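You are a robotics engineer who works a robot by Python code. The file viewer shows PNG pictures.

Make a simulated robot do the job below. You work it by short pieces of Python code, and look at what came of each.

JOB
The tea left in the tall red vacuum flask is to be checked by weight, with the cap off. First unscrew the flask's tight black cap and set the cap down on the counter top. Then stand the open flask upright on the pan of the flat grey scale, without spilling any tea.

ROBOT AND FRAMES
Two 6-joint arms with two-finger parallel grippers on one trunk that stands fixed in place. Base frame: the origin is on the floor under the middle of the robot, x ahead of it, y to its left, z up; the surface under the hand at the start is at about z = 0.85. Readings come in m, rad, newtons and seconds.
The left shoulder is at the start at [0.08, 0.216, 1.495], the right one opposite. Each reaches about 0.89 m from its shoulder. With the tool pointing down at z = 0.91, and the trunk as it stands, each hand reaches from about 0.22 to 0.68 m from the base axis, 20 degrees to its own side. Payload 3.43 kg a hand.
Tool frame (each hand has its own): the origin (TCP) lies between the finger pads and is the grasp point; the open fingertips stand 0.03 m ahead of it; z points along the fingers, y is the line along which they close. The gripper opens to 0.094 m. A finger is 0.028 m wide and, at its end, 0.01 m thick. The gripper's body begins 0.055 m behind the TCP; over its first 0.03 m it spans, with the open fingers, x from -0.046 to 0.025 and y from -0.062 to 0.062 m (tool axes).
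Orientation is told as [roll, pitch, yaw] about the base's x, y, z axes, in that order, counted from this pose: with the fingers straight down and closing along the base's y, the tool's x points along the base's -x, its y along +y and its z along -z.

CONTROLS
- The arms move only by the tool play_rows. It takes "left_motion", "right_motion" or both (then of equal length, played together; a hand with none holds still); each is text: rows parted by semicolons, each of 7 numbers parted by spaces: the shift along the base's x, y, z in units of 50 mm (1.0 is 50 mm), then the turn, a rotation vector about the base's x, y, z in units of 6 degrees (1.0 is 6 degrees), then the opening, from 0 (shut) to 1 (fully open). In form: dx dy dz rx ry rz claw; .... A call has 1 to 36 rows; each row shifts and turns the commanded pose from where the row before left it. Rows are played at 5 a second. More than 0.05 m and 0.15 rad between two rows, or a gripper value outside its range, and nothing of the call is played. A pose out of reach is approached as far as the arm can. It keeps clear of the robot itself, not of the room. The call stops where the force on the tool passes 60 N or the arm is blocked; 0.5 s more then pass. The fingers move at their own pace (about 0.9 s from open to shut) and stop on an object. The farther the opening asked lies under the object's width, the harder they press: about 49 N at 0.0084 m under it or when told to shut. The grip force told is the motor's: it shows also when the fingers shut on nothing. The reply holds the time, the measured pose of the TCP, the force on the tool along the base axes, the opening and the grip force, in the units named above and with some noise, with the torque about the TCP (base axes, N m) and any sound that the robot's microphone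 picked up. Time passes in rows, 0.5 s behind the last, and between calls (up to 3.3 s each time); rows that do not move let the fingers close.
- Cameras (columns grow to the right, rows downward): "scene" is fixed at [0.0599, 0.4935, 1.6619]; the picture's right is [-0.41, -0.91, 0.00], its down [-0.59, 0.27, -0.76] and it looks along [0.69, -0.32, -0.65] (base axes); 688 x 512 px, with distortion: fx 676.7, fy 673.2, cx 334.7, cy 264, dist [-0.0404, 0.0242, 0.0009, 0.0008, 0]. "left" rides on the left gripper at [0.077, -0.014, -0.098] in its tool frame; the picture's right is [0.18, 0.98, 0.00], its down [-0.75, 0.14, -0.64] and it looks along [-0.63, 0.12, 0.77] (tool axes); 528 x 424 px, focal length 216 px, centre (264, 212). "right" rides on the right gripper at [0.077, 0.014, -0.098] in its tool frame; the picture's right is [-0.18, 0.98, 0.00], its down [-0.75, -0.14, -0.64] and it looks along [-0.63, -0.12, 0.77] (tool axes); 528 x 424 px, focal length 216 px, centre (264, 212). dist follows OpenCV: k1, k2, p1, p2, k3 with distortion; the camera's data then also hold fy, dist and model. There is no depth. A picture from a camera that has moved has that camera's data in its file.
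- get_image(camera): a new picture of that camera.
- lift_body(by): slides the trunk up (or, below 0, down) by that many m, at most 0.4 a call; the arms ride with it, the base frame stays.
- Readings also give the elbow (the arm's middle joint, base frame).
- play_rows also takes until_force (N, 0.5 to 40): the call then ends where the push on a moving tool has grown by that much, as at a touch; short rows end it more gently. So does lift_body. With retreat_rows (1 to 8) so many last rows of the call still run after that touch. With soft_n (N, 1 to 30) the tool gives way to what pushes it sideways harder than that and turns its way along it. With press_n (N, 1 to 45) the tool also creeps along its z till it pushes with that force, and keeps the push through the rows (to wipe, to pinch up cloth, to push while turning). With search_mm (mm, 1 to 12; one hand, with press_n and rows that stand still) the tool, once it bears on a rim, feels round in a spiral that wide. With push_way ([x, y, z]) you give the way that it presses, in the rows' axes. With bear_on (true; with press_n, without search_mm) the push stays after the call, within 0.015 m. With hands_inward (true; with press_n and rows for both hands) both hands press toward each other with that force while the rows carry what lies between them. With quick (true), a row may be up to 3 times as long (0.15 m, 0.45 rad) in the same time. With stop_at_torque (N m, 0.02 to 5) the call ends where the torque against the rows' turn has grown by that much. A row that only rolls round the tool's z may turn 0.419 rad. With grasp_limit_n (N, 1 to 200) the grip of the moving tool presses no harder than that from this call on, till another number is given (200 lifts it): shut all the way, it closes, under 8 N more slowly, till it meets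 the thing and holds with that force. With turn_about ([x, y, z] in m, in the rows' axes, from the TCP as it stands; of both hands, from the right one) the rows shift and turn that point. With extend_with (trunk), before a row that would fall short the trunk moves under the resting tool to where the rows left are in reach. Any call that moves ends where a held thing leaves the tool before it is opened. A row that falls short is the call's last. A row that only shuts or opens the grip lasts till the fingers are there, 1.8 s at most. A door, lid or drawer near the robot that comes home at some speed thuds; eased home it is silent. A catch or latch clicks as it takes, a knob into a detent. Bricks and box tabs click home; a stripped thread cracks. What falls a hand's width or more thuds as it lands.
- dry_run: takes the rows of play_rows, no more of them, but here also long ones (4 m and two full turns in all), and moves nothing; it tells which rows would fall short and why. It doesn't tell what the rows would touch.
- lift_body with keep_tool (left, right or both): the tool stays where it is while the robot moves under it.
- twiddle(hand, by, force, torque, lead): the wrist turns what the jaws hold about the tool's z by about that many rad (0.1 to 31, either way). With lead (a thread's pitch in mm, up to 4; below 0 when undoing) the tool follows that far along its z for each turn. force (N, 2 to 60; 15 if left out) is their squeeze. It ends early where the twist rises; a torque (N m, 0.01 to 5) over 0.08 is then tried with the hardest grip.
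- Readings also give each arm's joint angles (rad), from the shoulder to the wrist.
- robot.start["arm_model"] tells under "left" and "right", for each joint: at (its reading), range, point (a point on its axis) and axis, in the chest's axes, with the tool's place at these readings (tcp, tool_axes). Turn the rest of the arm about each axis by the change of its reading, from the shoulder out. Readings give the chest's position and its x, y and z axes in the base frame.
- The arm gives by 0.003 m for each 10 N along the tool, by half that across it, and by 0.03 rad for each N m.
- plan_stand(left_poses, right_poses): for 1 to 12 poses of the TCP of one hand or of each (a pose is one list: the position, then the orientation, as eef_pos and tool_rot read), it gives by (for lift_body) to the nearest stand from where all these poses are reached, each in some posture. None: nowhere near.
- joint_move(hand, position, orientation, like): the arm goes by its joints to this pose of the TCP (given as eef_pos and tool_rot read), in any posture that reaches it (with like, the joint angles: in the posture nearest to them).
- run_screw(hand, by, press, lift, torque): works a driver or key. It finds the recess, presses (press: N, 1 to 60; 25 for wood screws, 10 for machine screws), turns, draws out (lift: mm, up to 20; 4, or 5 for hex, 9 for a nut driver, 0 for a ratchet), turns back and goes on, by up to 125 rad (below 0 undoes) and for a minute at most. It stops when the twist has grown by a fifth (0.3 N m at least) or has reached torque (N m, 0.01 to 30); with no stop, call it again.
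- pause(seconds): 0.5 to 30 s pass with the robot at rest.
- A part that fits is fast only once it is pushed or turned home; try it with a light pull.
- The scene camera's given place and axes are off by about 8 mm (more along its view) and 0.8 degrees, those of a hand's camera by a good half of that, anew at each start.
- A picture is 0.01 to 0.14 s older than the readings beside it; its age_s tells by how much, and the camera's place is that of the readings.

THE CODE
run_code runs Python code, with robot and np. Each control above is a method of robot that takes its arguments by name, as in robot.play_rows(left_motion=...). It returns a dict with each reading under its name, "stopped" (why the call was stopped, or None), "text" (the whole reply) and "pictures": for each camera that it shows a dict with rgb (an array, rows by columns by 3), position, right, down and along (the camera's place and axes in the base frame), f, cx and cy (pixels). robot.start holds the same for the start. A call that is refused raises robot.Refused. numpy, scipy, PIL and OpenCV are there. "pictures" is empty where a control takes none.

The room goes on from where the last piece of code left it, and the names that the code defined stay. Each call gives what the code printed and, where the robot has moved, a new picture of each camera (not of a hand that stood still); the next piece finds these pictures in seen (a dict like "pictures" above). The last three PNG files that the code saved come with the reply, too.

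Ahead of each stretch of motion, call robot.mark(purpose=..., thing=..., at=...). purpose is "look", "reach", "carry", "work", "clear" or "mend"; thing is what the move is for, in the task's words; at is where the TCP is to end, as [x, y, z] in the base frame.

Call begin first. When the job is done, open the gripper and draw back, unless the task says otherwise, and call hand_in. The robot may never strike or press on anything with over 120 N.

Request:
begin()

```text
The code runs in /workdir/runs/start0.
time_s: 0.0
left_eef_pos: [0.6838, 0.2152, 1.1699]
left_tool_rot: [0.0, 0.002, 0.0]
left_wrist_force: [-0.3, 1.5, -0.7]
left_wrist_torque: [-0.02, -0.02, 0.02]
left_width: 0.0941
left_grasp_force: 0.0
left_joint angles: [0.0, 0.848, 0.0, 1.134, 0.0, -1.983, 0.0]
left_elbow: [0.3776, 0.2171, 1.2816]
right_eef_pos: [0.6334, 0.0746, 1.2132]
right_tool_rot: [0.0, 0.0, 0.0]
right_wrist_force: [0.0, 0.9, -0.1]
right_wrist_torque: [-0.02, 0.0, 0.03]
right_width: 0.0937
right_grasp_force: 0.1
right_joint angles: [-0.483, 0.974, 0.0, 1.023, 0.0, -1.997, 0.483]
right_elbow: [0.3623, -0.0674, 1.3199]
trunk travel left (down, up): [-0.826, 0.014]
chest position: [0.001, -0.0001, 1.4946]
chest axes: [[1.0, -0.0002, -0.0003], [0.0002, 1.0, -0.0001], [0.0003, 0.0001, 1.0]]
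at 0 s; pictures: scene, right, left
```

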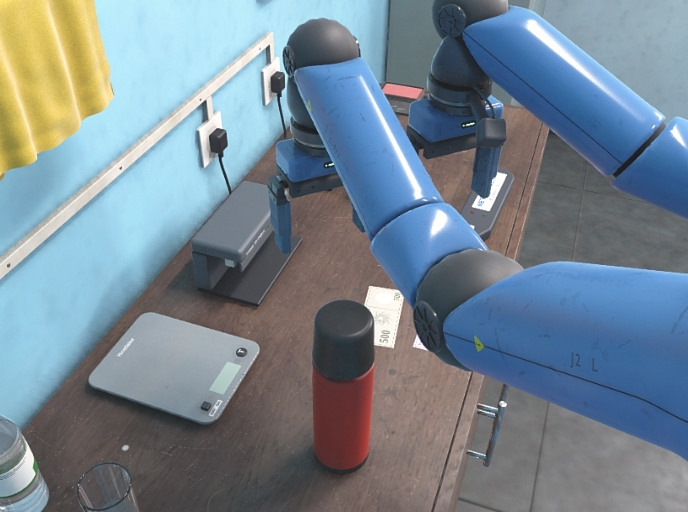

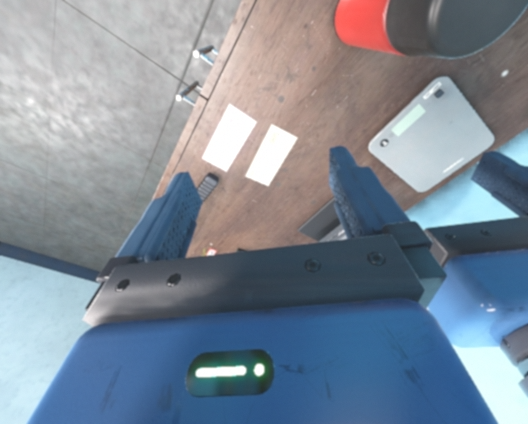

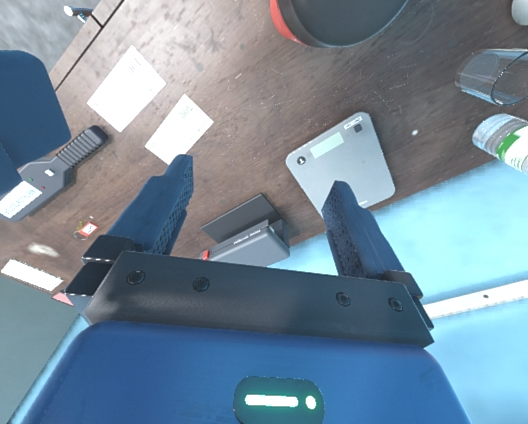

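```python
from PIL import Image
import cv2, json
P=robot.start['pictures']
for k,v in P.items():
    print(k,{a:(b if a!='rgb' else b.shape) for a,b in v.items()})
    Image.fromarray(v['rgb']).resize((v['rgb'].shape[1]*2,v['rgb'].shape[0]*2),Image.BICUBIC).save(f'{k}0.png')
print(robot.start.keys())
print(json.dumps(robot.start['arm_model'],default=str))
```

```text
scene {'position': array([0.0599, 0.4935, 1.6619]), 'right': array([-0.4147, -0.9099,  0.    ]), 'down': array([-0.5903,  0.2691, -0.761 ]), 'along': array([ 0.6925, -0.3156, -0.6487]), 'f': 676.7, 'cx': 334.7, 'cy': 264.0, 'fy': 673.2, 'dist': array([-0.0404,  0.0242,  0.0009,  0.0008,  0.    ]), 'model': 'radial', 'age_s': 0.092, 'rgb': (512, 688, 3)}
right {'position': array([0.5553, 0.0895, 1.3123]), 'right': array([ 1.846e-01,  9.828e-01, -2.000e-04]), 'down': array([ 0.7539, -0.1415,  0.6415]), 'along': array([ 0.6305, -0.1186, -0.7671]), 'f': 216.5, 'cx': 264.0, 'cy': 212.0, 'age_s': 0.021, 'rgb': (424, 528, 3)}
left {'position': array([0.6051, 0.202 , 1.2675]), 'right': array([-1.830e-01,  9.831e-01, -9.000e-04]), 'down': array([0.7545, 0.1411, 0.641 ]), 'along': array([ 0.6303,  0.1166, -0.7675]), 'f': 216.5, 'cx': 264.0, 'cy': 212.0, 'age_s': 0.035, 'rgb': (424, 528, 3)}
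dict_keys(['stopped', 'text', 'time_s', 'left_eef_pos', 'left_tool_rot', 'left_wrist_force', 'left_wrist_torque', 'left_width', 'left_grasp_force', 'left_joint angles', 'left_elbow', 'right_eef_pos', 'right_tool_rot', 'right_wrist_force', 'right_wrist_torque', 'right_width', 'right_grasp_force', 'right_joint angles', 'right_elbow', 'trunk travel left (down, up)', 'chest position', 'chest axes', 'pictures', 'arm_model'])
{"left": {"at": [0.0, 0.84788, 0.0, 1.13464, 0.00017, -1.98252, 0.0007], "range": [[-1.8675, 1.8675], [-1.15192, 2.16421], [0.0, 0.0], [0.03491, 2.56563], [-2.86234, 2.86234], [-2.00713, 2.00713], [-3.00197, 3.00197]], "point": [[0.0795, 0.2155, 0.1021], [0.0795, 0.2155, 0.0003], [0.1611, 0.2155, -0.0716], [0.3759, 0.2155, -0.2117], [0.4838, 0.2155, -0.2049], [0.6816, 0.2155, -0.1184], [0.6817, 0.2155, -0.1884]], "axis": [[-0.0003, -0.0001, 1.0], [-0.0001, -1.0, -0.0001], [0.0, 0.0, 0.0], [-0.0001, -1.0, -0.0001], [-0.9163, 0.0001, -0.4006], [-0.0001, -1.0, 0.0001], [-0.0003, 0.0001, 1.0]], "slides": [false, false, false, false, false, false, false], "tcp": [0.6817, 0.2155, -0.3234], "tool_axes": [[-1.0, -0.0006, -0.0003], [-0.0006, 1.0, -0.0001], [0.0003, -0.0001, -1.0]]}, "right": {"at": [-0.48363, 0.97337, 0.0, 1.02364, -0.00017, -1.99683, 0.48381], "range": [[-1.8675, 1.8675], [-1.15192, 2.16421], [0.0, 0.0], [0.03491, 2.56563], [-2.86234, 2.86234], [-2.00713, 2.00713], [-3.00197, 3.00197]], "point": [[0.0795, -0.2157, 0.1021], [0.0795, -0.2157, 0.0002], [0.1591, -0.1739, -0.0609], [0.3633, -0.0667, -0.173], [0.4587, -0.0166, -0.1646], [0.6328, 0.0748, -0.0753], [0.6328, 0.0748, -0.1453]], "axis": [[0.0003, 0.0001, -1.0], [0.465, -0.8853, 0.0001], [0.0, 0.0, 0.0], [0.465, -0.8853, 0.0001], [0.806, 0.4233, 0.4137], [0.4649, -0.8854, 0.0002], [0.0005, 0.0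, -1.0]], "slides": [false, false, false, false, false, false, false], "tcp": [0.6329, 0.0748, -0.2803], "tool_axes": [[-1.0, 0.0002, -0.0005], [0.0002, 1.0, 0.0], [0.0005, 0.0, -1.0]]}}
at 0 s; pictures: scene0.png, right0.png, left0.png
```

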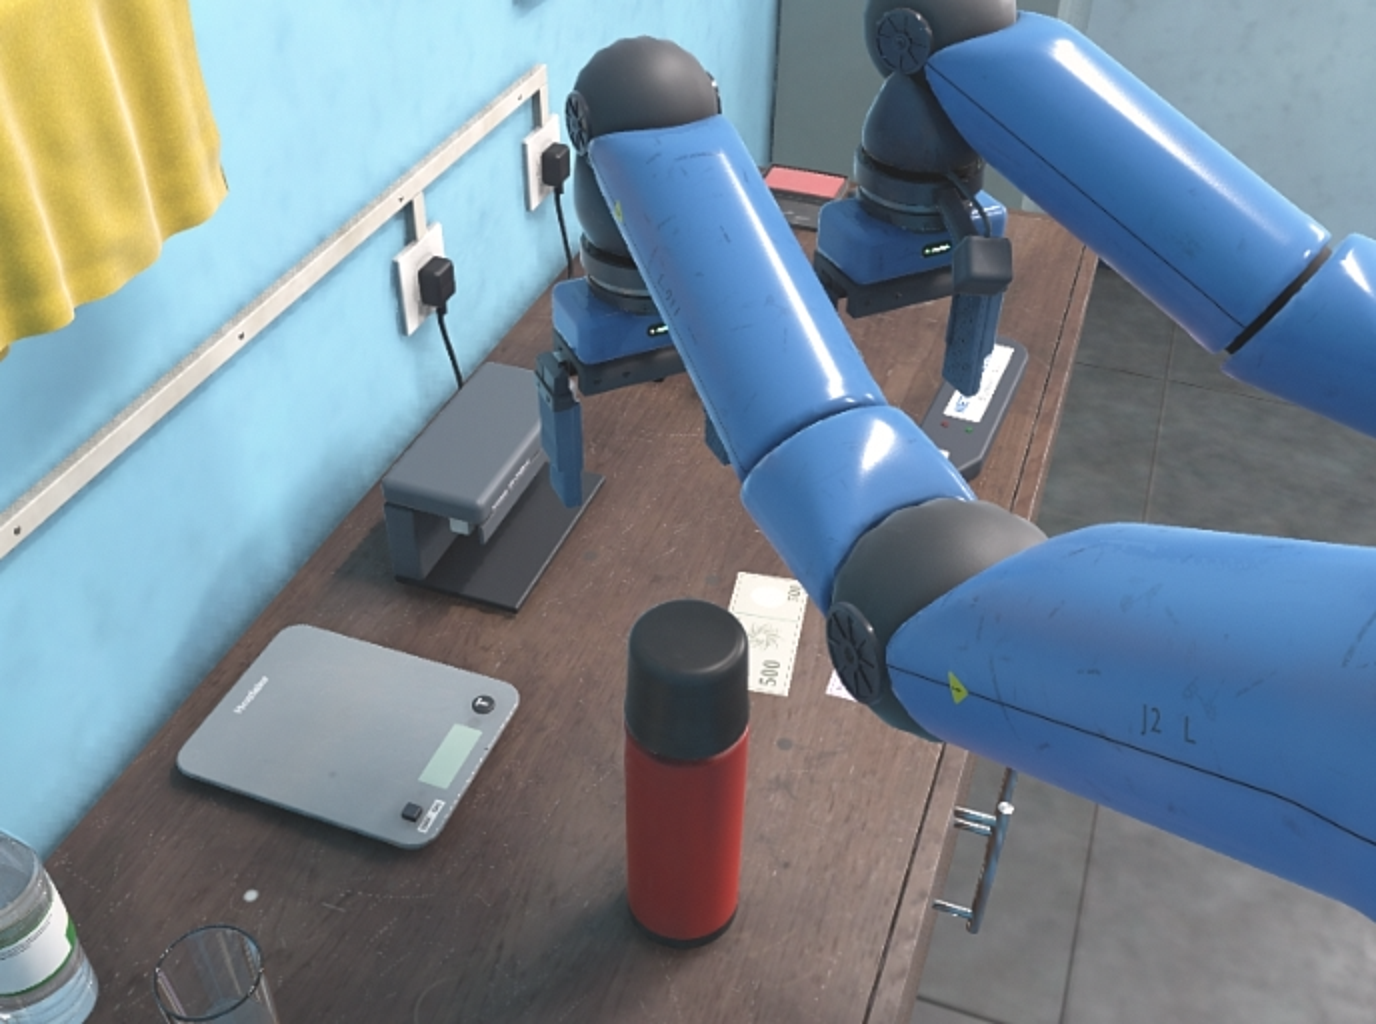

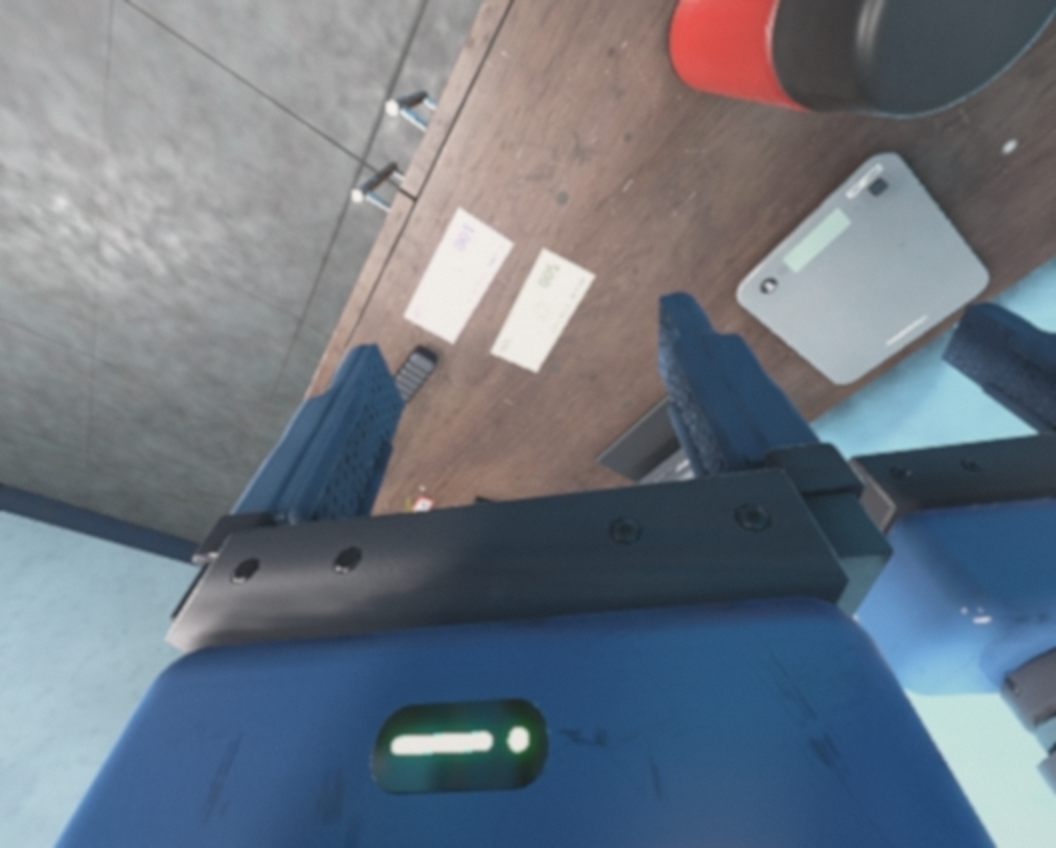

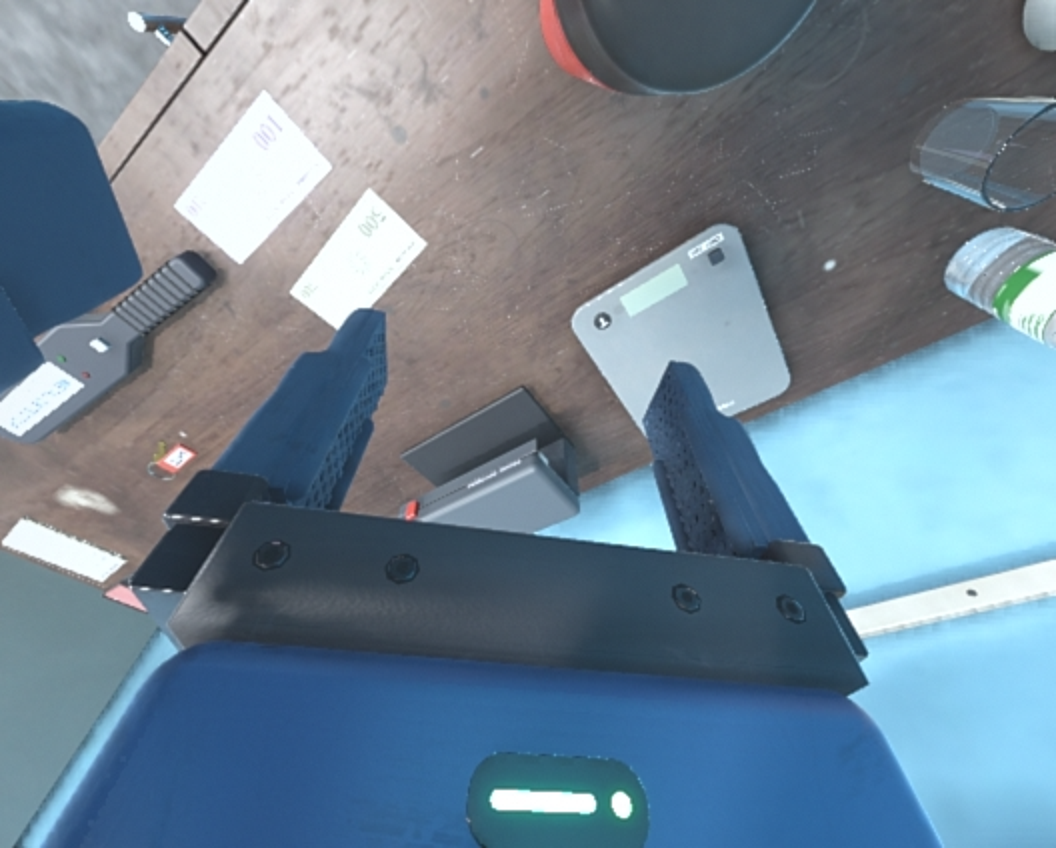

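```python
from scipy.spatial.transform import Rotation as Rot
from scipy.optimize import least_squares
def Kof(c): return np.array([[c['f'],0,c['cx']],[0,c.get('fy',c['f']),c['cy']],[0,0,1.]])
def Rof(c): return np.array([c['right'],c['down'],c['along']],float)
def ray(c,u,v):
    d=np.array(c.get('dist',np.zeros(5)),float)
    p=cv2.undistortPoints(np.array([[[u,v]]],float),Kof(c),d)[0,0]
    r=Rof(c).T@np.array([p[0],p[1],1]); return np.array(c['position'],float), r/np.linalg.norm(r)
def proj(c,X):
    X=np.atleast_2d(np.array(X,float)); Y=(X-np.array(c['position']))@Rof(c).T
    d=np.array(c.get('dist',np.zeros(5)),float)
    return cv2.projectPoints(Y,np.zeros(3),np.zeros(3),Kof(c),d)[0][:,0]
def onz(c,u,v,z):
    o,r=ray(c,u,v); return o+r*(z-o[2])/r[2]
def tri(obs):
    A=np.zeros((3,3));b=np.zeros(3);rs=[]
    for c,u,v in obs:
        o,r=ray(c,u,v);M=np.eye(3)-np.outer(r,r);A+=M;b+=M@o;rs.append((o,M))
    X=np.linalg.solve(A,b); return X,[round(float(np.linalg.norm(M@(X-o))),4) for o,M in rs]
S,L,R=P['scene'],P['left'],P['right']
np.set_printoptions(precision=4,suppress=True)
def h(p): return ((p[0]+.5)/2-.5,(p[1]+.5)/2-.5)
pts={'T':((483,704),(602,321),(768,286)),
 'sq':((411,812),(715,257),(878,187)),
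 'spot':((250,896),(829,265),(1009,147)),
 'n500a':((786,695),(369,188),(544,248)),
 'n500b':((739,573),(333,329),(537,373)),
 'stain':((785,744),(399,135),(562,198)),
 'uvcorner':((604,477),(402,456),(598,459))}
for k,(s,l,r) in pts.items():
    print(k,tri([(S,*h(s)),(L,*h(l)),(R,*h(r))]),tri([(L,*h(l)),(R,*h(r))]))
    print('   ',onz(S,*h(s),.85),onz(L,*h(l),.85),onz(R,*h(r),.85))
def crop(c,x0,y0,x1,y1,s,name):
    im=Image.fromarray(c['rgb'][y0:y1,x0:x1]).resize(((x1-x0)*s,(y1-y0)*s),Image.BICUBIC); im.save(name)
crop(S,280,280,420,490,5,'a.png');crop(S,70,295,280,440,5,'b.png');crop(R,320,0,528,200,5,'c.png')
```

```text
T (array([0.8008, 0.3212, 0.8345]), [0.003, 0.0021, 0.0036]) (array([0.7978, 0.3188, 0.8379]), [0.0025, 0.0025])
    [0.7902 0.3257 0.85  ] [0.795  0.3152 0.85  ] [0.789  0.3131 0.85  ]
sq (array([0.7129, 0.4069, 0.8416]), [0.0029, 0.0017, 0.0034]) (array([0.7131, 0.4087, 0.8365]), [0.0023, 0.0023])
    [0.7094 0.4091 0.85  ] [0.7118 0.4015 0.85  ] [0.7065 0.4003 0.85  ]
spot (array([0.7047, 0.5343, 0.8209]), [0.0021, 0.0007, 0.0025]) (array([0.7081, 0.5472, 0.8041]), [0.0011, 0.0011])
    [0.6847 0.5337 0.85  ] [0.6988 0.5125 0.85  ] [0.6935 0.5064 0.85  ]
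n500a (array([0.7181, 0.0785, 0.8202]), [0.0075, 0.0055, 0.005]) (array([0.7136, 0.0766, 0.8295]), [0.0034, 0.0034])
    [0.6981 0.0996 0.85  ] [0.7118 0.0815 0.85  ] [0.7035 0.0779 0.85  ]
n500b (array([0.8737, 0.0399, 0.8208]), [0.0119, 0.0134, 0.0018]) (array([0.8419, 0.0461, 0.871 ]), [0.0015, 0.0015])
    [0.8453 0.068  0.85  ] [0.8563 0.0373 0.85  ] [0.8537 0.0443 0.85  ]
stain (array([0.6718, 0.1049, 0.8193]), [0.0068, 0.0047, 0.0046]) (array([0.6689, 0.1025, 0.8255]), [0.0031, 0.0031])
    [0.6527 0.1248 0.85  ] [0.6681 0.1071 0.85  ] [0.6603 0.1027 0.85  ]
uvcorner (array([1.0594, 0.1073, 0.8184]), [0.0032, 0.0062, 0.0054]) (array([1.0333, 0.1081, 0.8434]), [0.0045, 0.0045])
    [1.0234 0.1245 0.85  ] [1.0331 0.1091 0.85  ] [1.0203 0.1075 0.85  ]
at 0 s; pictures: a.png, b.png, c.png
```

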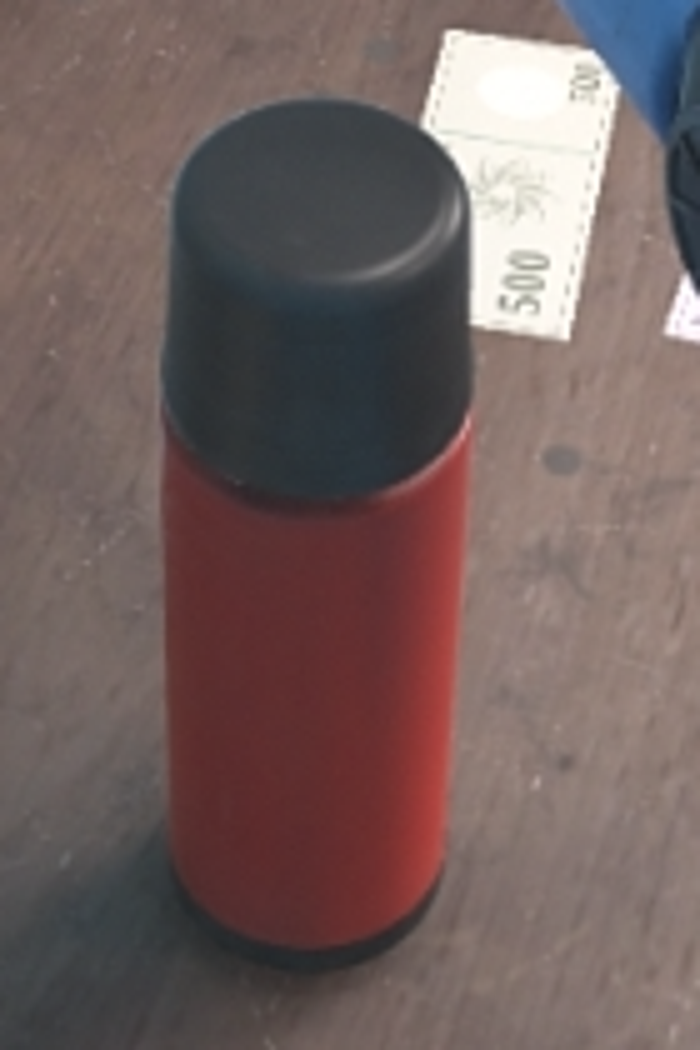

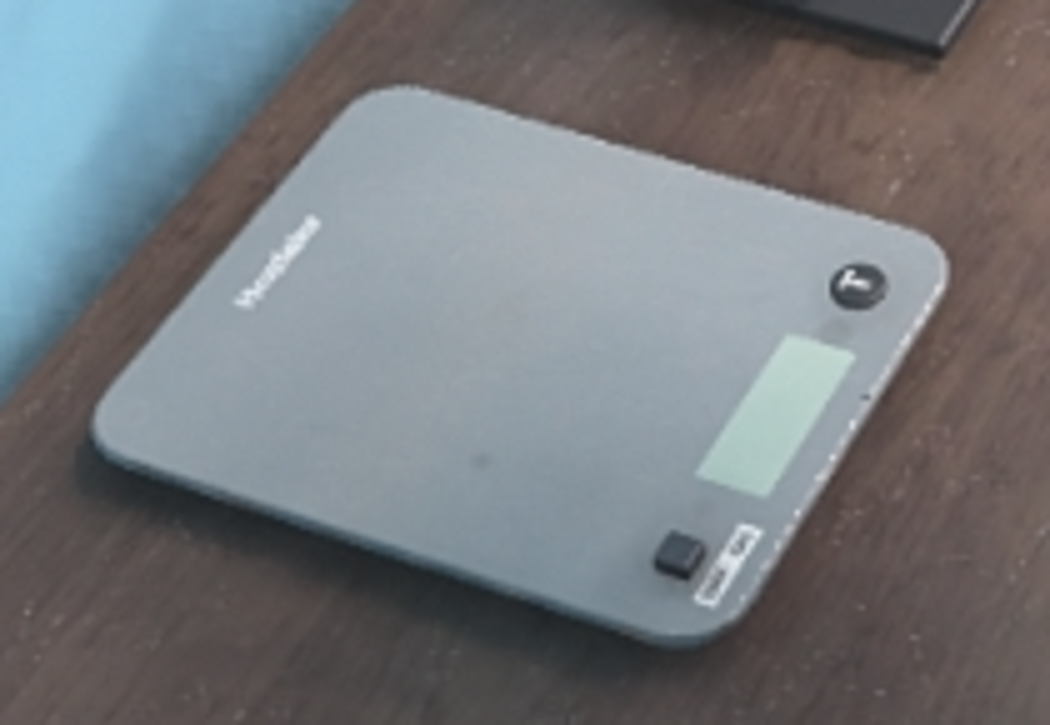

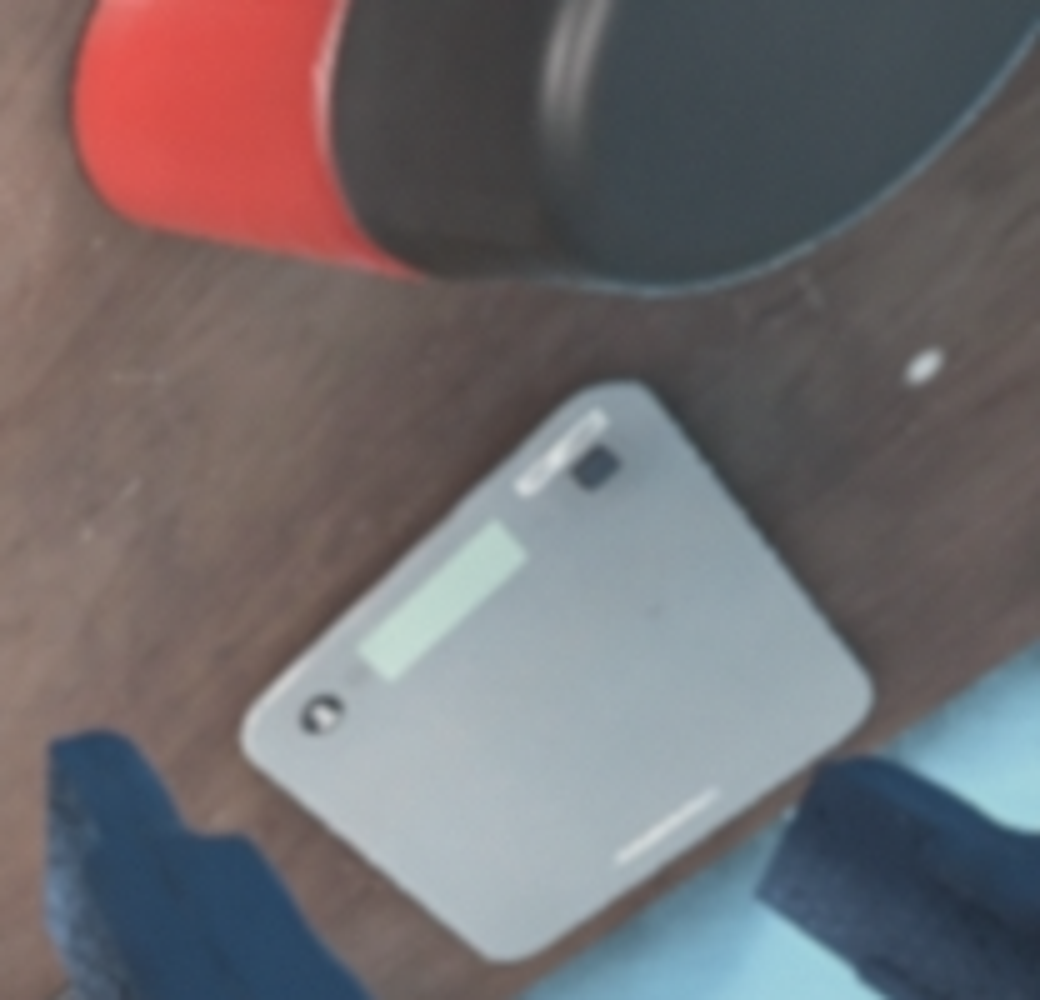

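```python
def crop(c,x0,y0,x1,y1,s,name,grid=10):
    from PIL import ImageDraw
    im=Image.fromarray(c['rgb'][y0:y1,x0:x1]).resize(((x1-x0)*s,(y1-y0)*s),Image.BICUBIC); im.save(name)
# average several frames against grain
def avg(cam,n=6):
    ims=[robot.get_image(camera=cam)['pictures'][cam] for _ in range(n)]
    c=dict(ims[-1]); c['rgb']=np.mean([i['rgb'] for i in ims],0).round().astype(np.uint8)
    for k in ['position','right','down','along']: c[k]=np.mean([i[k] for i in ims],0)
    return c
S,L,R=avg('scene'),avg('left'),avg('right')
for c in (S,L,R): print(c['position'],c['along'])
crop(L,30,0,290,200,5,'a.png');crop(L,260,0,528,230,5,'b.png');crop(R,160,0,400,210,5,'c.png')
```

```text
[0.0599 0.4935 1.6619] [ 0.6925 -0.3156 -0.6487]
[0.6051 0.202  1.2675] [ 0.6303  0.1166 -0.7675]
[0.5553 0.0895 1.3123] [ 0.6305 -0.1186 -0.7671]
at 0 s; pictures: a.png, b.png, c.png
```

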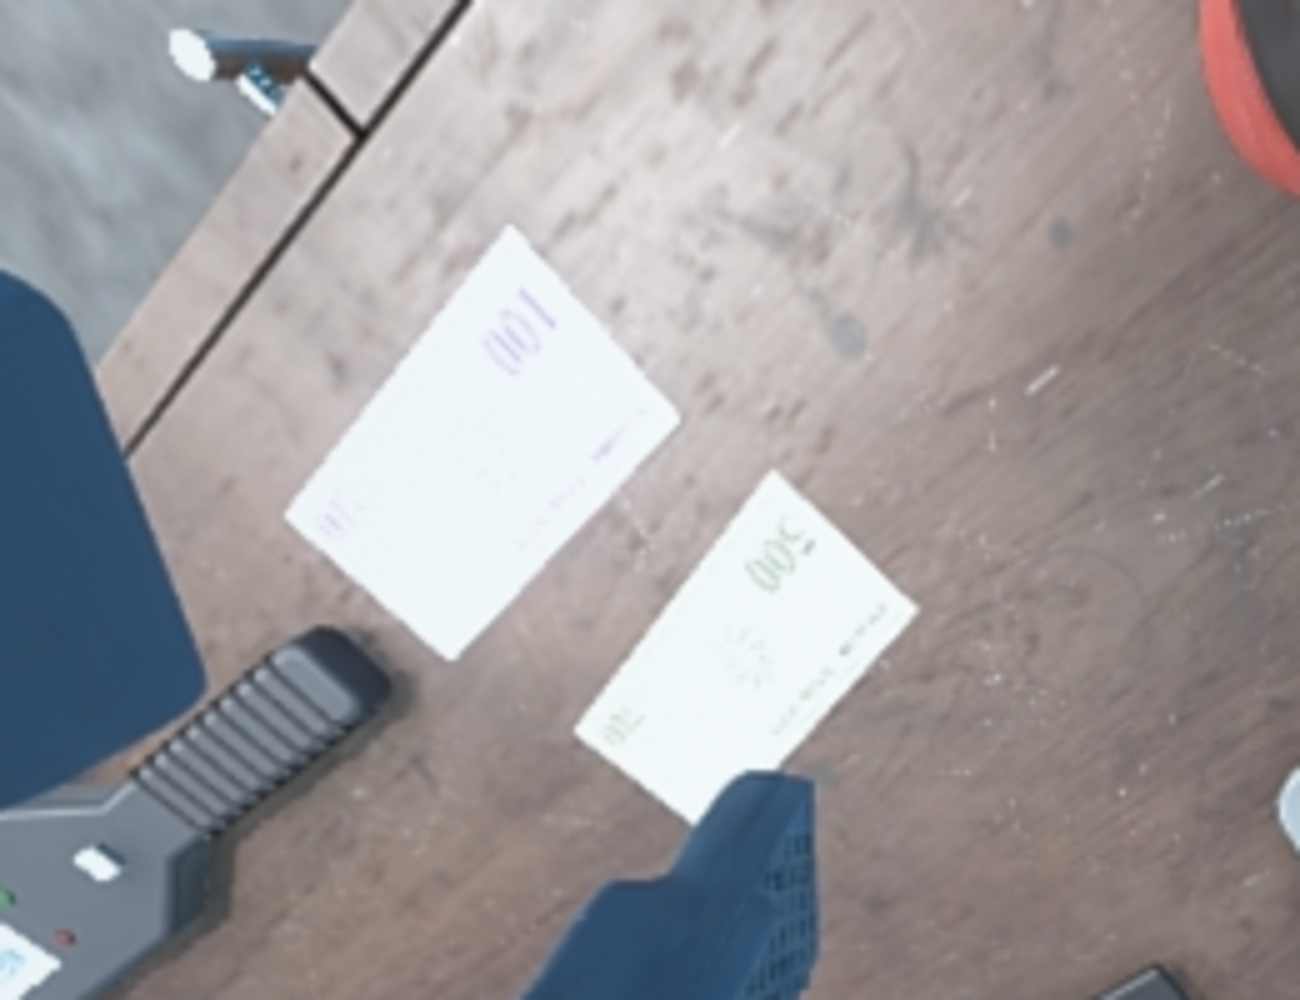

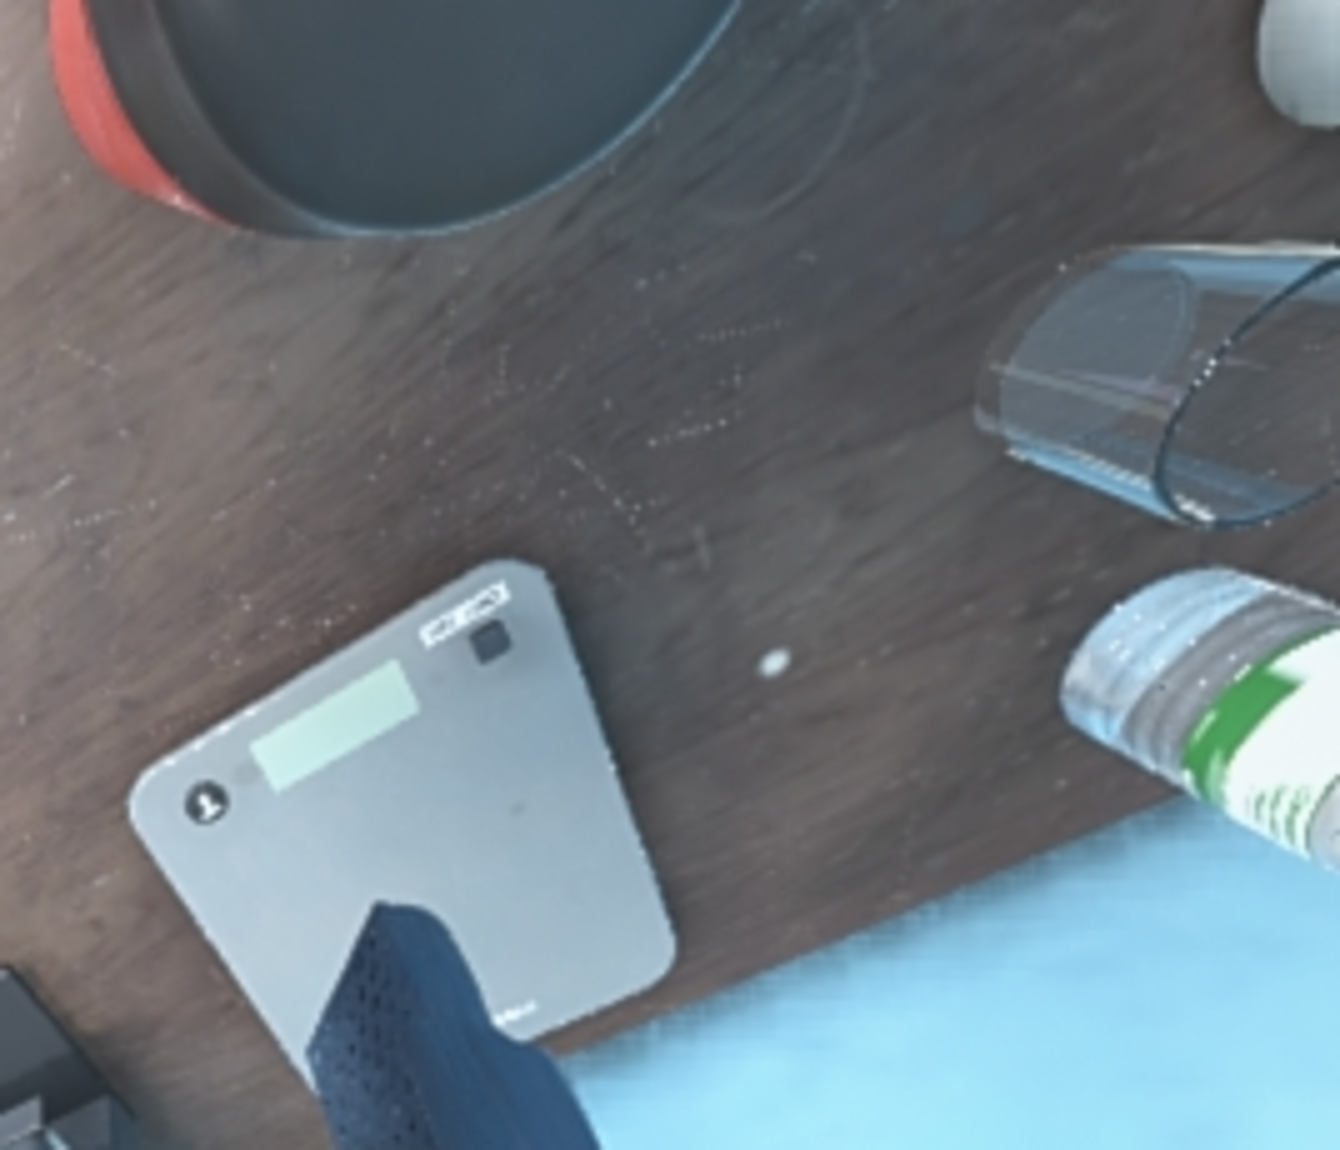

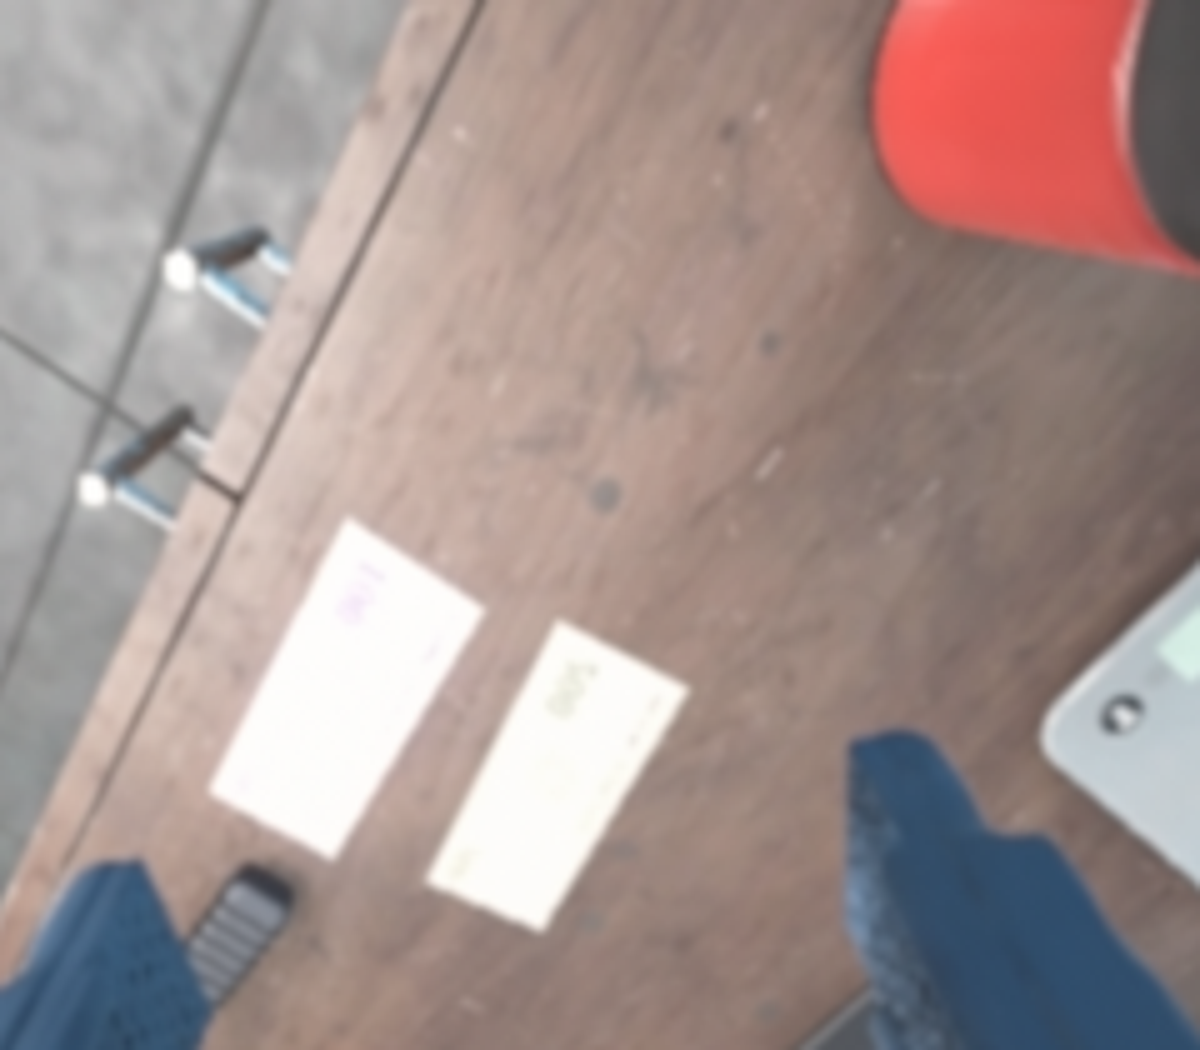

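```python
def cp(x0,y0,s): return lambda u,v:(x0+(u+.5)/s-.5,y0+(v+.5)/s-.5)
Sa=cp(280,280,5);Sb=cp(70,295,5);Rc0=cp(320,0,5);La=cp(30,0,5);Lb=cp(260,0,5);Rc=cp(160,0,5);H=cp(0,0,2)
feat={ # name:(plane, obs)
'spot':('c',{'S':H(250,896),'L':Lb(773,662),'R':Rc0(923,366)}),
'n5a':('c',{'S':Sa(568,341),'L':La(773,468),'R':Rc(559,619)}),
'n5b':('c',{'S':Sa(447,30),'R':Rc(542,934)}),
'n5c':('c',{'L':La(920,608),'R':Rc(691,689)}),
'n5d':('c',{'L':La(573,733),'R':Rc(425,882)}),
'n1a':('c',{'L':La(510,223),'R':Rc(348,517)}),
'n1b':('c',{'S':Sa(664,336),'L':La(682,418),'R':Rc(486,609)}),
'n1c':('c',{'L':La(452,662),'R':Rc(332,862)}),
'n1d':('c',{'L':La(283,517),'R':Rc(208,792)}),
'st1':('c',{'S':Sa(562,459),'L':La(847,336),'R':Rc(605,495)}),
'st2':('c',{'S':Sa(565,762),'L':La(1061,233),'R':Rc(769,343)}),
'd1':('s',{'S':Sb(790,333),'L':Lb(275,793),'R':Rc0(388,683)}),
'd2':('s',{'S':Sb(857,352),'L':Lb(249,743),'R':Rc0(355,652)}),
'd3':('s',{'S':Sb(766,497),'L':Lb(397,658),'R':Rc0(498,518)}),
'd4':('s',{'S':Sb(695,475),'L':Lb(420,709),'R':Rc0(529,553)}),
'sp':('s',{'S':Sb(481,461),'L':Lb(517,808),'R':Rc0(655,609)}),
'T':(None,{'S':Sb(857,283),'L':Lb(206,803),'R':Rc0(322,715)}),
'uv':(None,{'S':H(604,477),'L':H(402,456),'R':H(598,459)}),
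'h1':(None,{'S':H(1006,808),'R':Rc(180,270)}),
'h2':(None,{'L':La(191,55),'R':Rc(93,489)}),
}
cams0={'S':S,'L':L,'R':R}
def adj(c,p):
    c=dict(c);Q=Rot.from_rotvec(p[3:6]).as_matrix()
    c['position']=np.array(c['position'])+p[:3]
    for k in['right','down','along']:c[k]=Q@np.array(c[k])
    return c
names=list(feat)
X0=np.array([tri([(cams0[k],*uv) for k,uv in feat[n][1].items()])[0] for n in names])
def res(p):
    cs={k:adj(cams0[k],p[6*i:6*i+6]) for i,k in enumerate('SLR')}
    zc,zs=p[18:20];X=p[20:].reshape(-1,3);r=[]
    for i,k in enumerate('SLR'):
        s=1 if k=='S' else .55
        r+=list(p[6*i:6*i+3]/(.006*s))+list(p[6*i+3:6*i+6]/(np.radians(.6)*s))
    for n,x in zip(names,X):
        pl,ob=feat[n]
        for k,uv in ob.items(): r+=list((proj(cs[k],x)[0]-uv)/.5)
        if pl: r.append((x[2]-(zc if pl=='c' else zs))/.0005)
    return np.array(r)
sol=least_squares(res,np.r_[np.zeros(18),.825,.84,X0.ravel()])
print(sol.cost,sol.x[:18].reshape(3,6),sol.x[18:20]); C=np.linalg.inv(sol.jac.T@sol.jac);print(np.sqrt(np.diag(C))[:20])
for n,x in zip(names,sol.x[20:].reshape(-1,3)):print(n,x)
cs={k:adj(cams0[k],sol.x[6*i:6*i+6]) for i,k in enumerate('SLR')}
```

```text
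1602.78242283092 [[ 0.0372  0.0389 -0.0056 -0.0608  0.039  -0.0084]
 [-0.0046 -0.0045 -0.0002 -0.0089  0.0205  0.0153]
 [-0.0066 -0.0073  0.0019 -0.0085  0.0009  0.0179]] [0.8191 0.8421]
[0.0051 0.0051 0.0047 0.0041 0.0044 0.0041 0.0026 0.0025 0.0024 0.0037
 0.0046 0.0038 0.0026 0.0026 0.0024 0.0036 0.0045 0.0039 0.0054 0.0052]
spot [0.6861 0.5198 0.8208]
n5a [0.71   0.0683 0.8198]
n5b [0.8698 0.0361 0.819 ]
n5c [0.7464 0.1226 0.8191]
n5d [ 0.8273 -0.0208  0.8191]
n1a [ 0.6503 -0.0155  0.8192]
n1b [0.6999 0.0367 0.8199]
n1c [ 0.8065 -0.0656  0.8191]
n1d [ 0.7604 -0.1165  0.8191]
st1 [0.6636 0.0947 0.8202]
st2 [0.6059 0.1546 0.8146]
d1 [0.7715 0.3376 0.8419]
d2 [0.7549 0.3207 0.842 ]
d3 [0.7101 0.3651 0.8424]
d4 [0.7264 0.3818 0.8423]
sp [0.7569 0.4393 0.8421]
T [0.783  0.3116 0.8409]
uv [1.0295 0.1049 0.8308]
h1 [ 0.5612 -0.0538  0.798 ]
h2 [ 0.629  -0.1308  0.7808]
at 0 s; pictures: none, as the robot has not moved
```

```python
sol=least_squares(res,np.r_[np.zeros(18),.825,.84,X0.ravel()],loss='cauchy',f_scale=3)
print(sol.cost,sol.x[:18].reshape(3,6),sol.x[18:20])
cs={k:adj(cams0[k],sol.x[6*i:6*i+6]) for i,k in enumerate('SLR')}
for n,x in zip(names,sol.x[20:].reshape(-1,3)):print(n,x,{k:(proj(cs[k],x)[0]-uv).round(1) for k,uv in feat[n][1].items()})
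crop(S,340,270,540,480,5,'a.png')
```

```text
59.974111608034335 [[-0.     -0.0007  0.0004 -0.0086 -0.0021 -0.0059]
 [-0.0014  0.0005 -0.0012 -0.0002  0.0014 -0.0022]
 [ 0.0014 -0.0002  0.0011  0.0013 -0.0043  0.0031]] [0.8339 0.8535]
spot [0.7002 0.5231 0.834 ] {'S': array([-0.1, -0.1]), 'L': array([ 0. , -0.1]), 'R': array([-0.1, -0. ])}
n5a [0.7123 0.0775 0.834 ] {'S': array([0.1, 0.1]), 'L': array([ 0.1, -0. ]), 'R': array([-0.1,  0.2])}
n5b [0.8682 0.0432 0.8339] {'S': array([-0.1, -0.4]), 'R': array([-0.1, -0.4])}
n5c [0.7521 0.1307 0.834 ] {'L': array([0.1, 0.3]), 'R': array([-0.2, -0.3])}
n5d [ 0.8281 -0.0096  0.8339] {'L': array([-0.1, -0.1]), 'R': array([0.2, 0.1])}
n1a [ 0.6564 -0.0006  0.834 ] {'L': array([ 0.2, -0. ]), 'R': array([-0.2,  0. ])}
n1b [0.7019 0.0473 0.8339] {'S': array([-0.1, -0.2]), 'L': array([ 0.1, -0.1]), 'R': array([-0.2, -0. ])}
n1c [ 0.807  -0.0523  0.8339] {'L': array([-0.2,  0.3]), 'R': array([ 0.1, -0.4])}
n1d [ 0.7612 -0.1001  0.8339] {'L': array([-0. , -0.1]), 'R': array([0.1, 0.1])}
st1 [0.6677 0.1038 0.834 ] {'S': array([0.2, 0.2]), 'L': array([0.1, 0.1]), 'R': array([0.1, 0.1])}
st2 [0.6275 0.1705 0.8339] {'S': array([-26.2, -28.3]), 'L': array([-0.1, -0. ]), 'R': array([ 0. , -0.1])}
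d1 [0.781  0.34   0.8535] {'S': array([-0.1, -0.3]), 'L': array([-0.2, -0.2]), 'R': array([ 0.2, -0.1])}
d2 [0.7638 0.3232 0.8535] {'S': array([0.1, 0.1]), 'L': array([-0.2,  0.5]), 'R': array([ 0.1, -0.4])}
d3 [0.7201 0.3676 0.8537] {'S': array([-0.3,  0.1]), 'L': array([-0. , -0.1]), 'R': array([-0.3, -0. ])}
d4 [0.7369 0.3843 0.8536] {'S': array([0. , 0.1]), 'L': array([-0. , -0.2]), 'R': array([0.1, 0.4])}
sp [0.7694 0.4419 0.8534] {'S': array([ 0.2, -0. ]), 'L': array([ 0.2, -0.1]), 'R': array([0.2, 0.3])}
T [0.7906 0.3138 0.8546] {'S': array([0.2, 0.1]), 'L': array([0. , 0.1]), 'R': array([0.1, 0.1])}
uv [1.0266 0.1095 0.852 ] {'S': array([0.1, 0.2]), 'L': array([ 0. , -0.1]), 'R': array([0.1, 0.4])}
h1 [ 0.5681 -0.049   0.7859] {'S': array([-0.1,  0. ]), 'R': array([-0.1, -0. ])}
h2 [ 0.6353 -0.1164  0.7863] {'L': array([ 0.1, -0.1]), 'R': array([-0. ,  0.2])}
at 0 s; pictures: a.png
```

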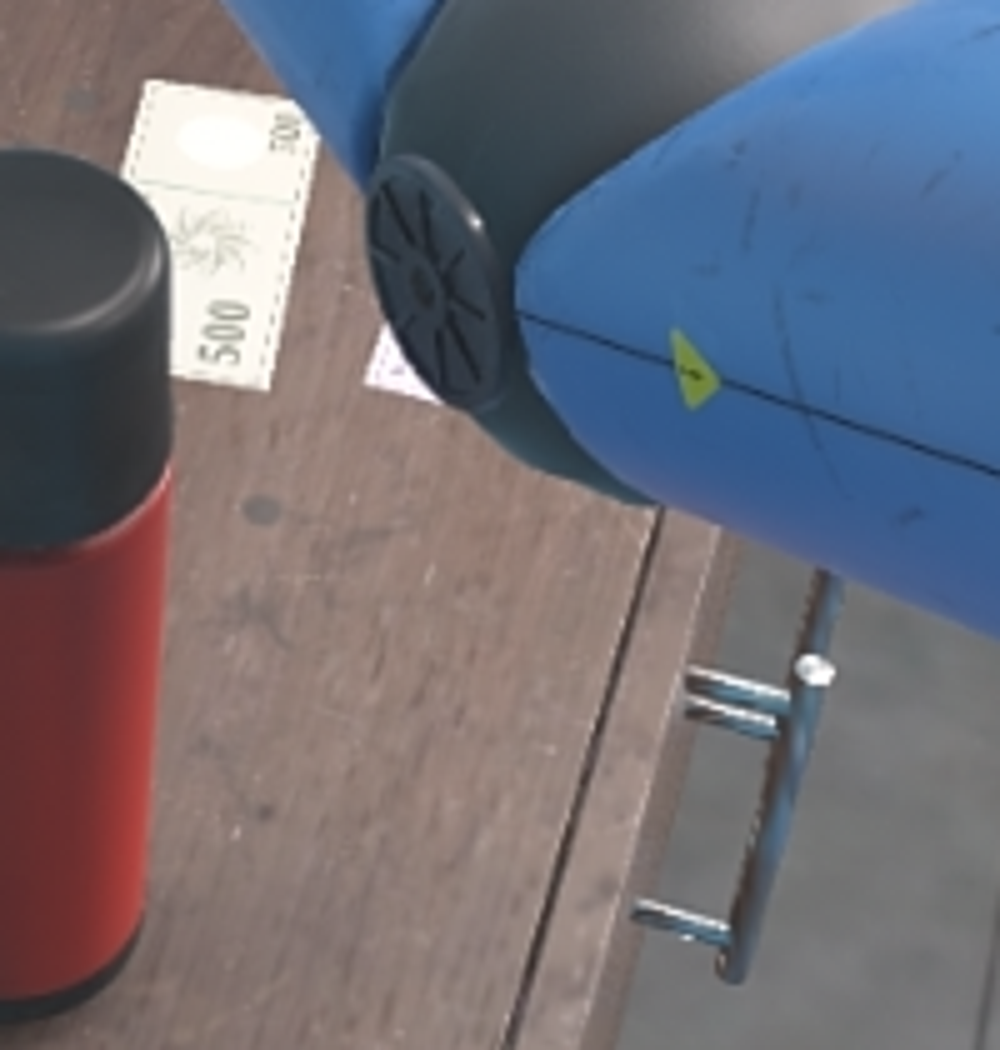

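```python
del feat['st2'][1]['S']; feat['st3']=('c',{'S':Sa(565,762),'R':Rc(729,131)})
names=list(feat)
X0=np.array([tri([(cams0[k],*uv) for k,uv in feat[n][1].items()])[0] for n in names])
sol=least_squares(res,np.r_[np.zeros(18),.825,.84,X0.ravel()])
cs={k:adj(cams0[k],sol.x[6*i:6*i+6]) for i,k in enumerate('SLR')}
zc,zs=sol.x[18:20];print(sol.cost,zc,zs); camoff=sol.x[:18].reshape(3,6).copy()
side=[('S',Sa(162,500)),('S',Sa(165,700)),('S',Sa(168,830)),('S',Sa(469,480)),('S',Sa(456,700)),('S',Sa(447,840)),('R',Rc0(200,238)),('R',Rc0(350,268)),('L',Lb(180,210))]
bottom=[('S',Sa(305,972)),('S',Sa(220,945)),('S',Sa(390,948))]
capbot=[('S',Sa(315,500)),('S',Sa(230,480)),('S',Sa(400,481)),('S',Sa(180,435)),('S',Sa(455,432)),('R',Rc0(331,110)),('R',Rc0(348,200)),('R',Rc0(390,258)),('R',Rc0(345,20)),('L',Lb(92,10)),('L',Lb(120,100)),('L',Lb(180,183))]
top=[('S',Sa(320,98)),('S',Sa(230,120)),('S',Sa(410,122)),('S',Sa(186,167)),('S',Sa(456,170)),('R',Rc0(660,297)),('R',Rc0(800,258)),('R',Rc0(930,165)),('R',Rc0(1030,45)),('L',Lb(400,239)),('L',Lb(560,186)),('L',Lb(680,88)),('L',Lb(740,10))]
def fres(p,cs=cs):
    x,y,rb,r1,z1,r2,z2=p;c=np.array([x,y]);r=[]
    for k,uv in side:
        o,d=ray(cs[k],*uv);n=np.array([-d[1],d[0]]);n/=np.linalg.norm(n);r.append(abs((c-o[:2])@n)-rb)
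    for k,uv in bottom: r.append(.5*(np.linalg.norm(onz(cs[k],*uv,zc+.001)[:2]-c)-rb+.001))
    for k,uv in capbot: r.append(np.linalg.norm(onz(cs[k],*uv,z1)[:2]-c)-r1)
    for k,uv in top: r.append(np.linalg.norm(onz(cs[k],*uv,z2)[:2]-c)-r2)
    return np.array(r)*1000
f=least_squares(fres,[.52,.27,.04,.038,1.05,.033,1.12]);print(f.x,f.fun.round(1))
Sx=cs['S']
# scale edges
def line(a,b): return np.cross([*a,1],[*b,1])
e=[line(Sb(430,90),Sb(900,222)),line(Sb(935,305),Sb(745,595)),line(Sb(650,630),Sb(130,463)),line(Sb(103,398),Sb(350,105))]
cor=[]
for i in range(4):
    q=np.cross(e[i],e[(i+1)%4]);cor.append(onz(Sx,*(q[:2]/q[2]),zs))
cor=np.array(cor);print(cor,cor.mean(0),[np.linalg.norm(cor[i]-cor[i-1]) for i in range(4)])
print('wall',onz(Sx,*H(50,860),zc),onz(Sx,*H(370,490),zc))
print('edge',onz(Sx,*H(903,1020),zc),onz(Sx,*H(968,752),zc),onz(Sx,*H(1092,260),zc))
print('glass',onz(cs['L'],*Lb(1070,360),zc), 'rim',tri([(Sx,*H(209,975)),(cs['L'],*Lb(1300,385))]))
print('bottle',onz(cs['L'],*Lb(1160,655),zc),'white',onz(cs['L'],*Lb(1262,50),zc),onz(cs['L'],*Lb(1335,125),zc))
```

```text
7.9345701408130385 0.8341617084510589 0.8536859522636585
[0.5666 0.2429 0.0393 0.0379 1.0373 0.0361 1.0995] [-1.  -0.5 -0.5  0.2  0.7  0.8  0.1  0.5 -0.  -0.3 -0.3 -0.1  0.3  0.2
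  0.  -0.5 -0.1 -0.2 -0.2  0.5 -0.4 -0.1  0.1  0.2  0.  -0.9 -0.5 -2.6
 -1.5  0.4  0.7  1.4  1.   0.5  0.1  0.6  0.7]
[[0.7927 0.2729 0.8537]
 [0.6733 0.3992 0.8537]
 [0.8293 0.5571 0.8537]
 [0.9523 0.4331 0.8537]] [0.8119 0.4156 0.8537] [np.float64(0.22613419577326063), np.float64(0.17387891133013159), np.float64(0.22196472465493902), np.float64(0.17459052263776018)]
wall [0.7922 0.6516 0.8342] [1.1245 0.3185 0.8342]
edge [0.4221 0.148  0.8342] [ 0.5993 -0.0247  0.8342] [ 1.2084 -0.6301  0.8342]
glass [0.5907 0.559  0.8342] rim (array([0.5868, 0.5548, 0.9197]), [0.0001, 0.0001])
bottle [0.6701 0.6718 0.8342] white [0.5139 0.5537 0.8342] [0.524  0.5902 0.8342]
at 0 s; pictures: none, as the robot has not moved
```

```python
AM=robot.start['arm_model']
def fk(side,q,chest):
    m=AM[side];Rm=np.eye(3);t=np.zeros(3);pts=[]
    for i in range(7):
        a=np.array(m['axis'][i]);p=np.array(m['point'][i]);pts.append(Rm@p+t+[0.001,0,chest])
        Q=Rot.from_rotvec(a*(q[i]-m['at'][i])).as_matrix()
        t=Rm@(p-Q@p)+t;Rm=Rm@Q
    return Rm@np.array(m['tcp'])+t+[0.001,0,chest],Rm,pts
def ik(side,pos,rpy,chest,q0=None):
    m=AM[side];idx=[0,1,3,4,5,6];q0=np.array(m['at'] if q0 is None else q0,float)
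    Rt=Rot.from_euler('xyz',rpy).as_matrix();rg=np.array(m['range'])[idx]
    def r(x):
        q=np.zeros(7);q[idx]=x;p,Rm,_=fk(side,q,chest)
        return np.r_[p-pos,.2*Rot.from_matrix(Rm@Rt.T).as_rotvec()]
    s=least_squares(r,np.clip(q0[idx],rg[:,0]+1e-4,rg[:,1]-1e-4),bounds=(rg[:,0],rg[:,1]));q=np.zeros(7);q[idx]=s.x
    return q,np.linalg.norm(s.fun)
F=np.array([0.5668,0.2432]);SC=np.array([0.820,0.424]);SHL=np.array([.0805,.2155]);SHR=np.array([.0805,-.2157])
azL=lambda p:np.arctan2(p[1]-SHL[1],p[0]-SHL[0])
d=np.radians
for ch in (1.30,1.28):
  print(ch)
  for n,p in [('pre',[.48,.238,.97]),('grasp',[.559,.2428,.952]),('lift',[.559,.2428,1.01]),('over',[.812,.422,1.0]),('scale',[.812,.422,.972])]:
    q,e=ik('left',np.array(p),[0,d(-75),azL(p)],ch,[0,1.5,1.5,0,-.5,0]);print(n,q,round(e,4),fk('left',q,ch)[2][3])
  for n,p,y in [('side',[.615,.165,1.19],-70),('above',[*F,1.155],-123),('cap',[*F,1.075],-123),('mid',[.64,.13,1.14],0),('down',[.62,.095,.872],0)]:
    q,e=ik('right',np.array(p),[0,0,d(y)],ch);print(n,q,round(e,4),fk('right',q,ch)[2][3])
print(ik('right',np.array([.615,.165,1.19]),[0,0,d(-70)],1.4946))
print(robot.plan_stand(left_poses=[[.48,.238,.97,0,d(-75),.056],[.559,.2428,.952,0,d(-75),.056],[.812,.422,.972,0,d(-75),.275]],right_poses=[[*F,1.155,0,0,d(-123)],[*F,1.075,0,0,d(-123)],[.62,.095,.872,0,0,0]]))
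```

```text
1.3
Traceback (most recent call last):
  File "code7", line 24, in <module>
    q,e=ik('left',np.array(p),[0,d(-75),azL(p)],ch,[0,1.5,1.5,0,-.5,0]);print(n,q,round(e,4),fk('left',q,ch)[2][3])
        ~~^^^^^^^^^^^^^^^^^^^^^^^^^^^^^^^^^^^^^^^^^^^^^^^^^^^^^^^^^^^^^
  File "code7", line 16, in ik
    s=least_squares(r,np.clip(q0[idx],rg[:,0]+1e-4,rg[:,1]-1e-4),bounds=(rg[:,0],rg[:,1]));q=np.zeros(7);q[idx]=s.x
                              ~~^^^^^
IndexError: index 6 is out of bounds for axis 0 with size 6
at 0 s; pictures: none, as the robot has not moved
```

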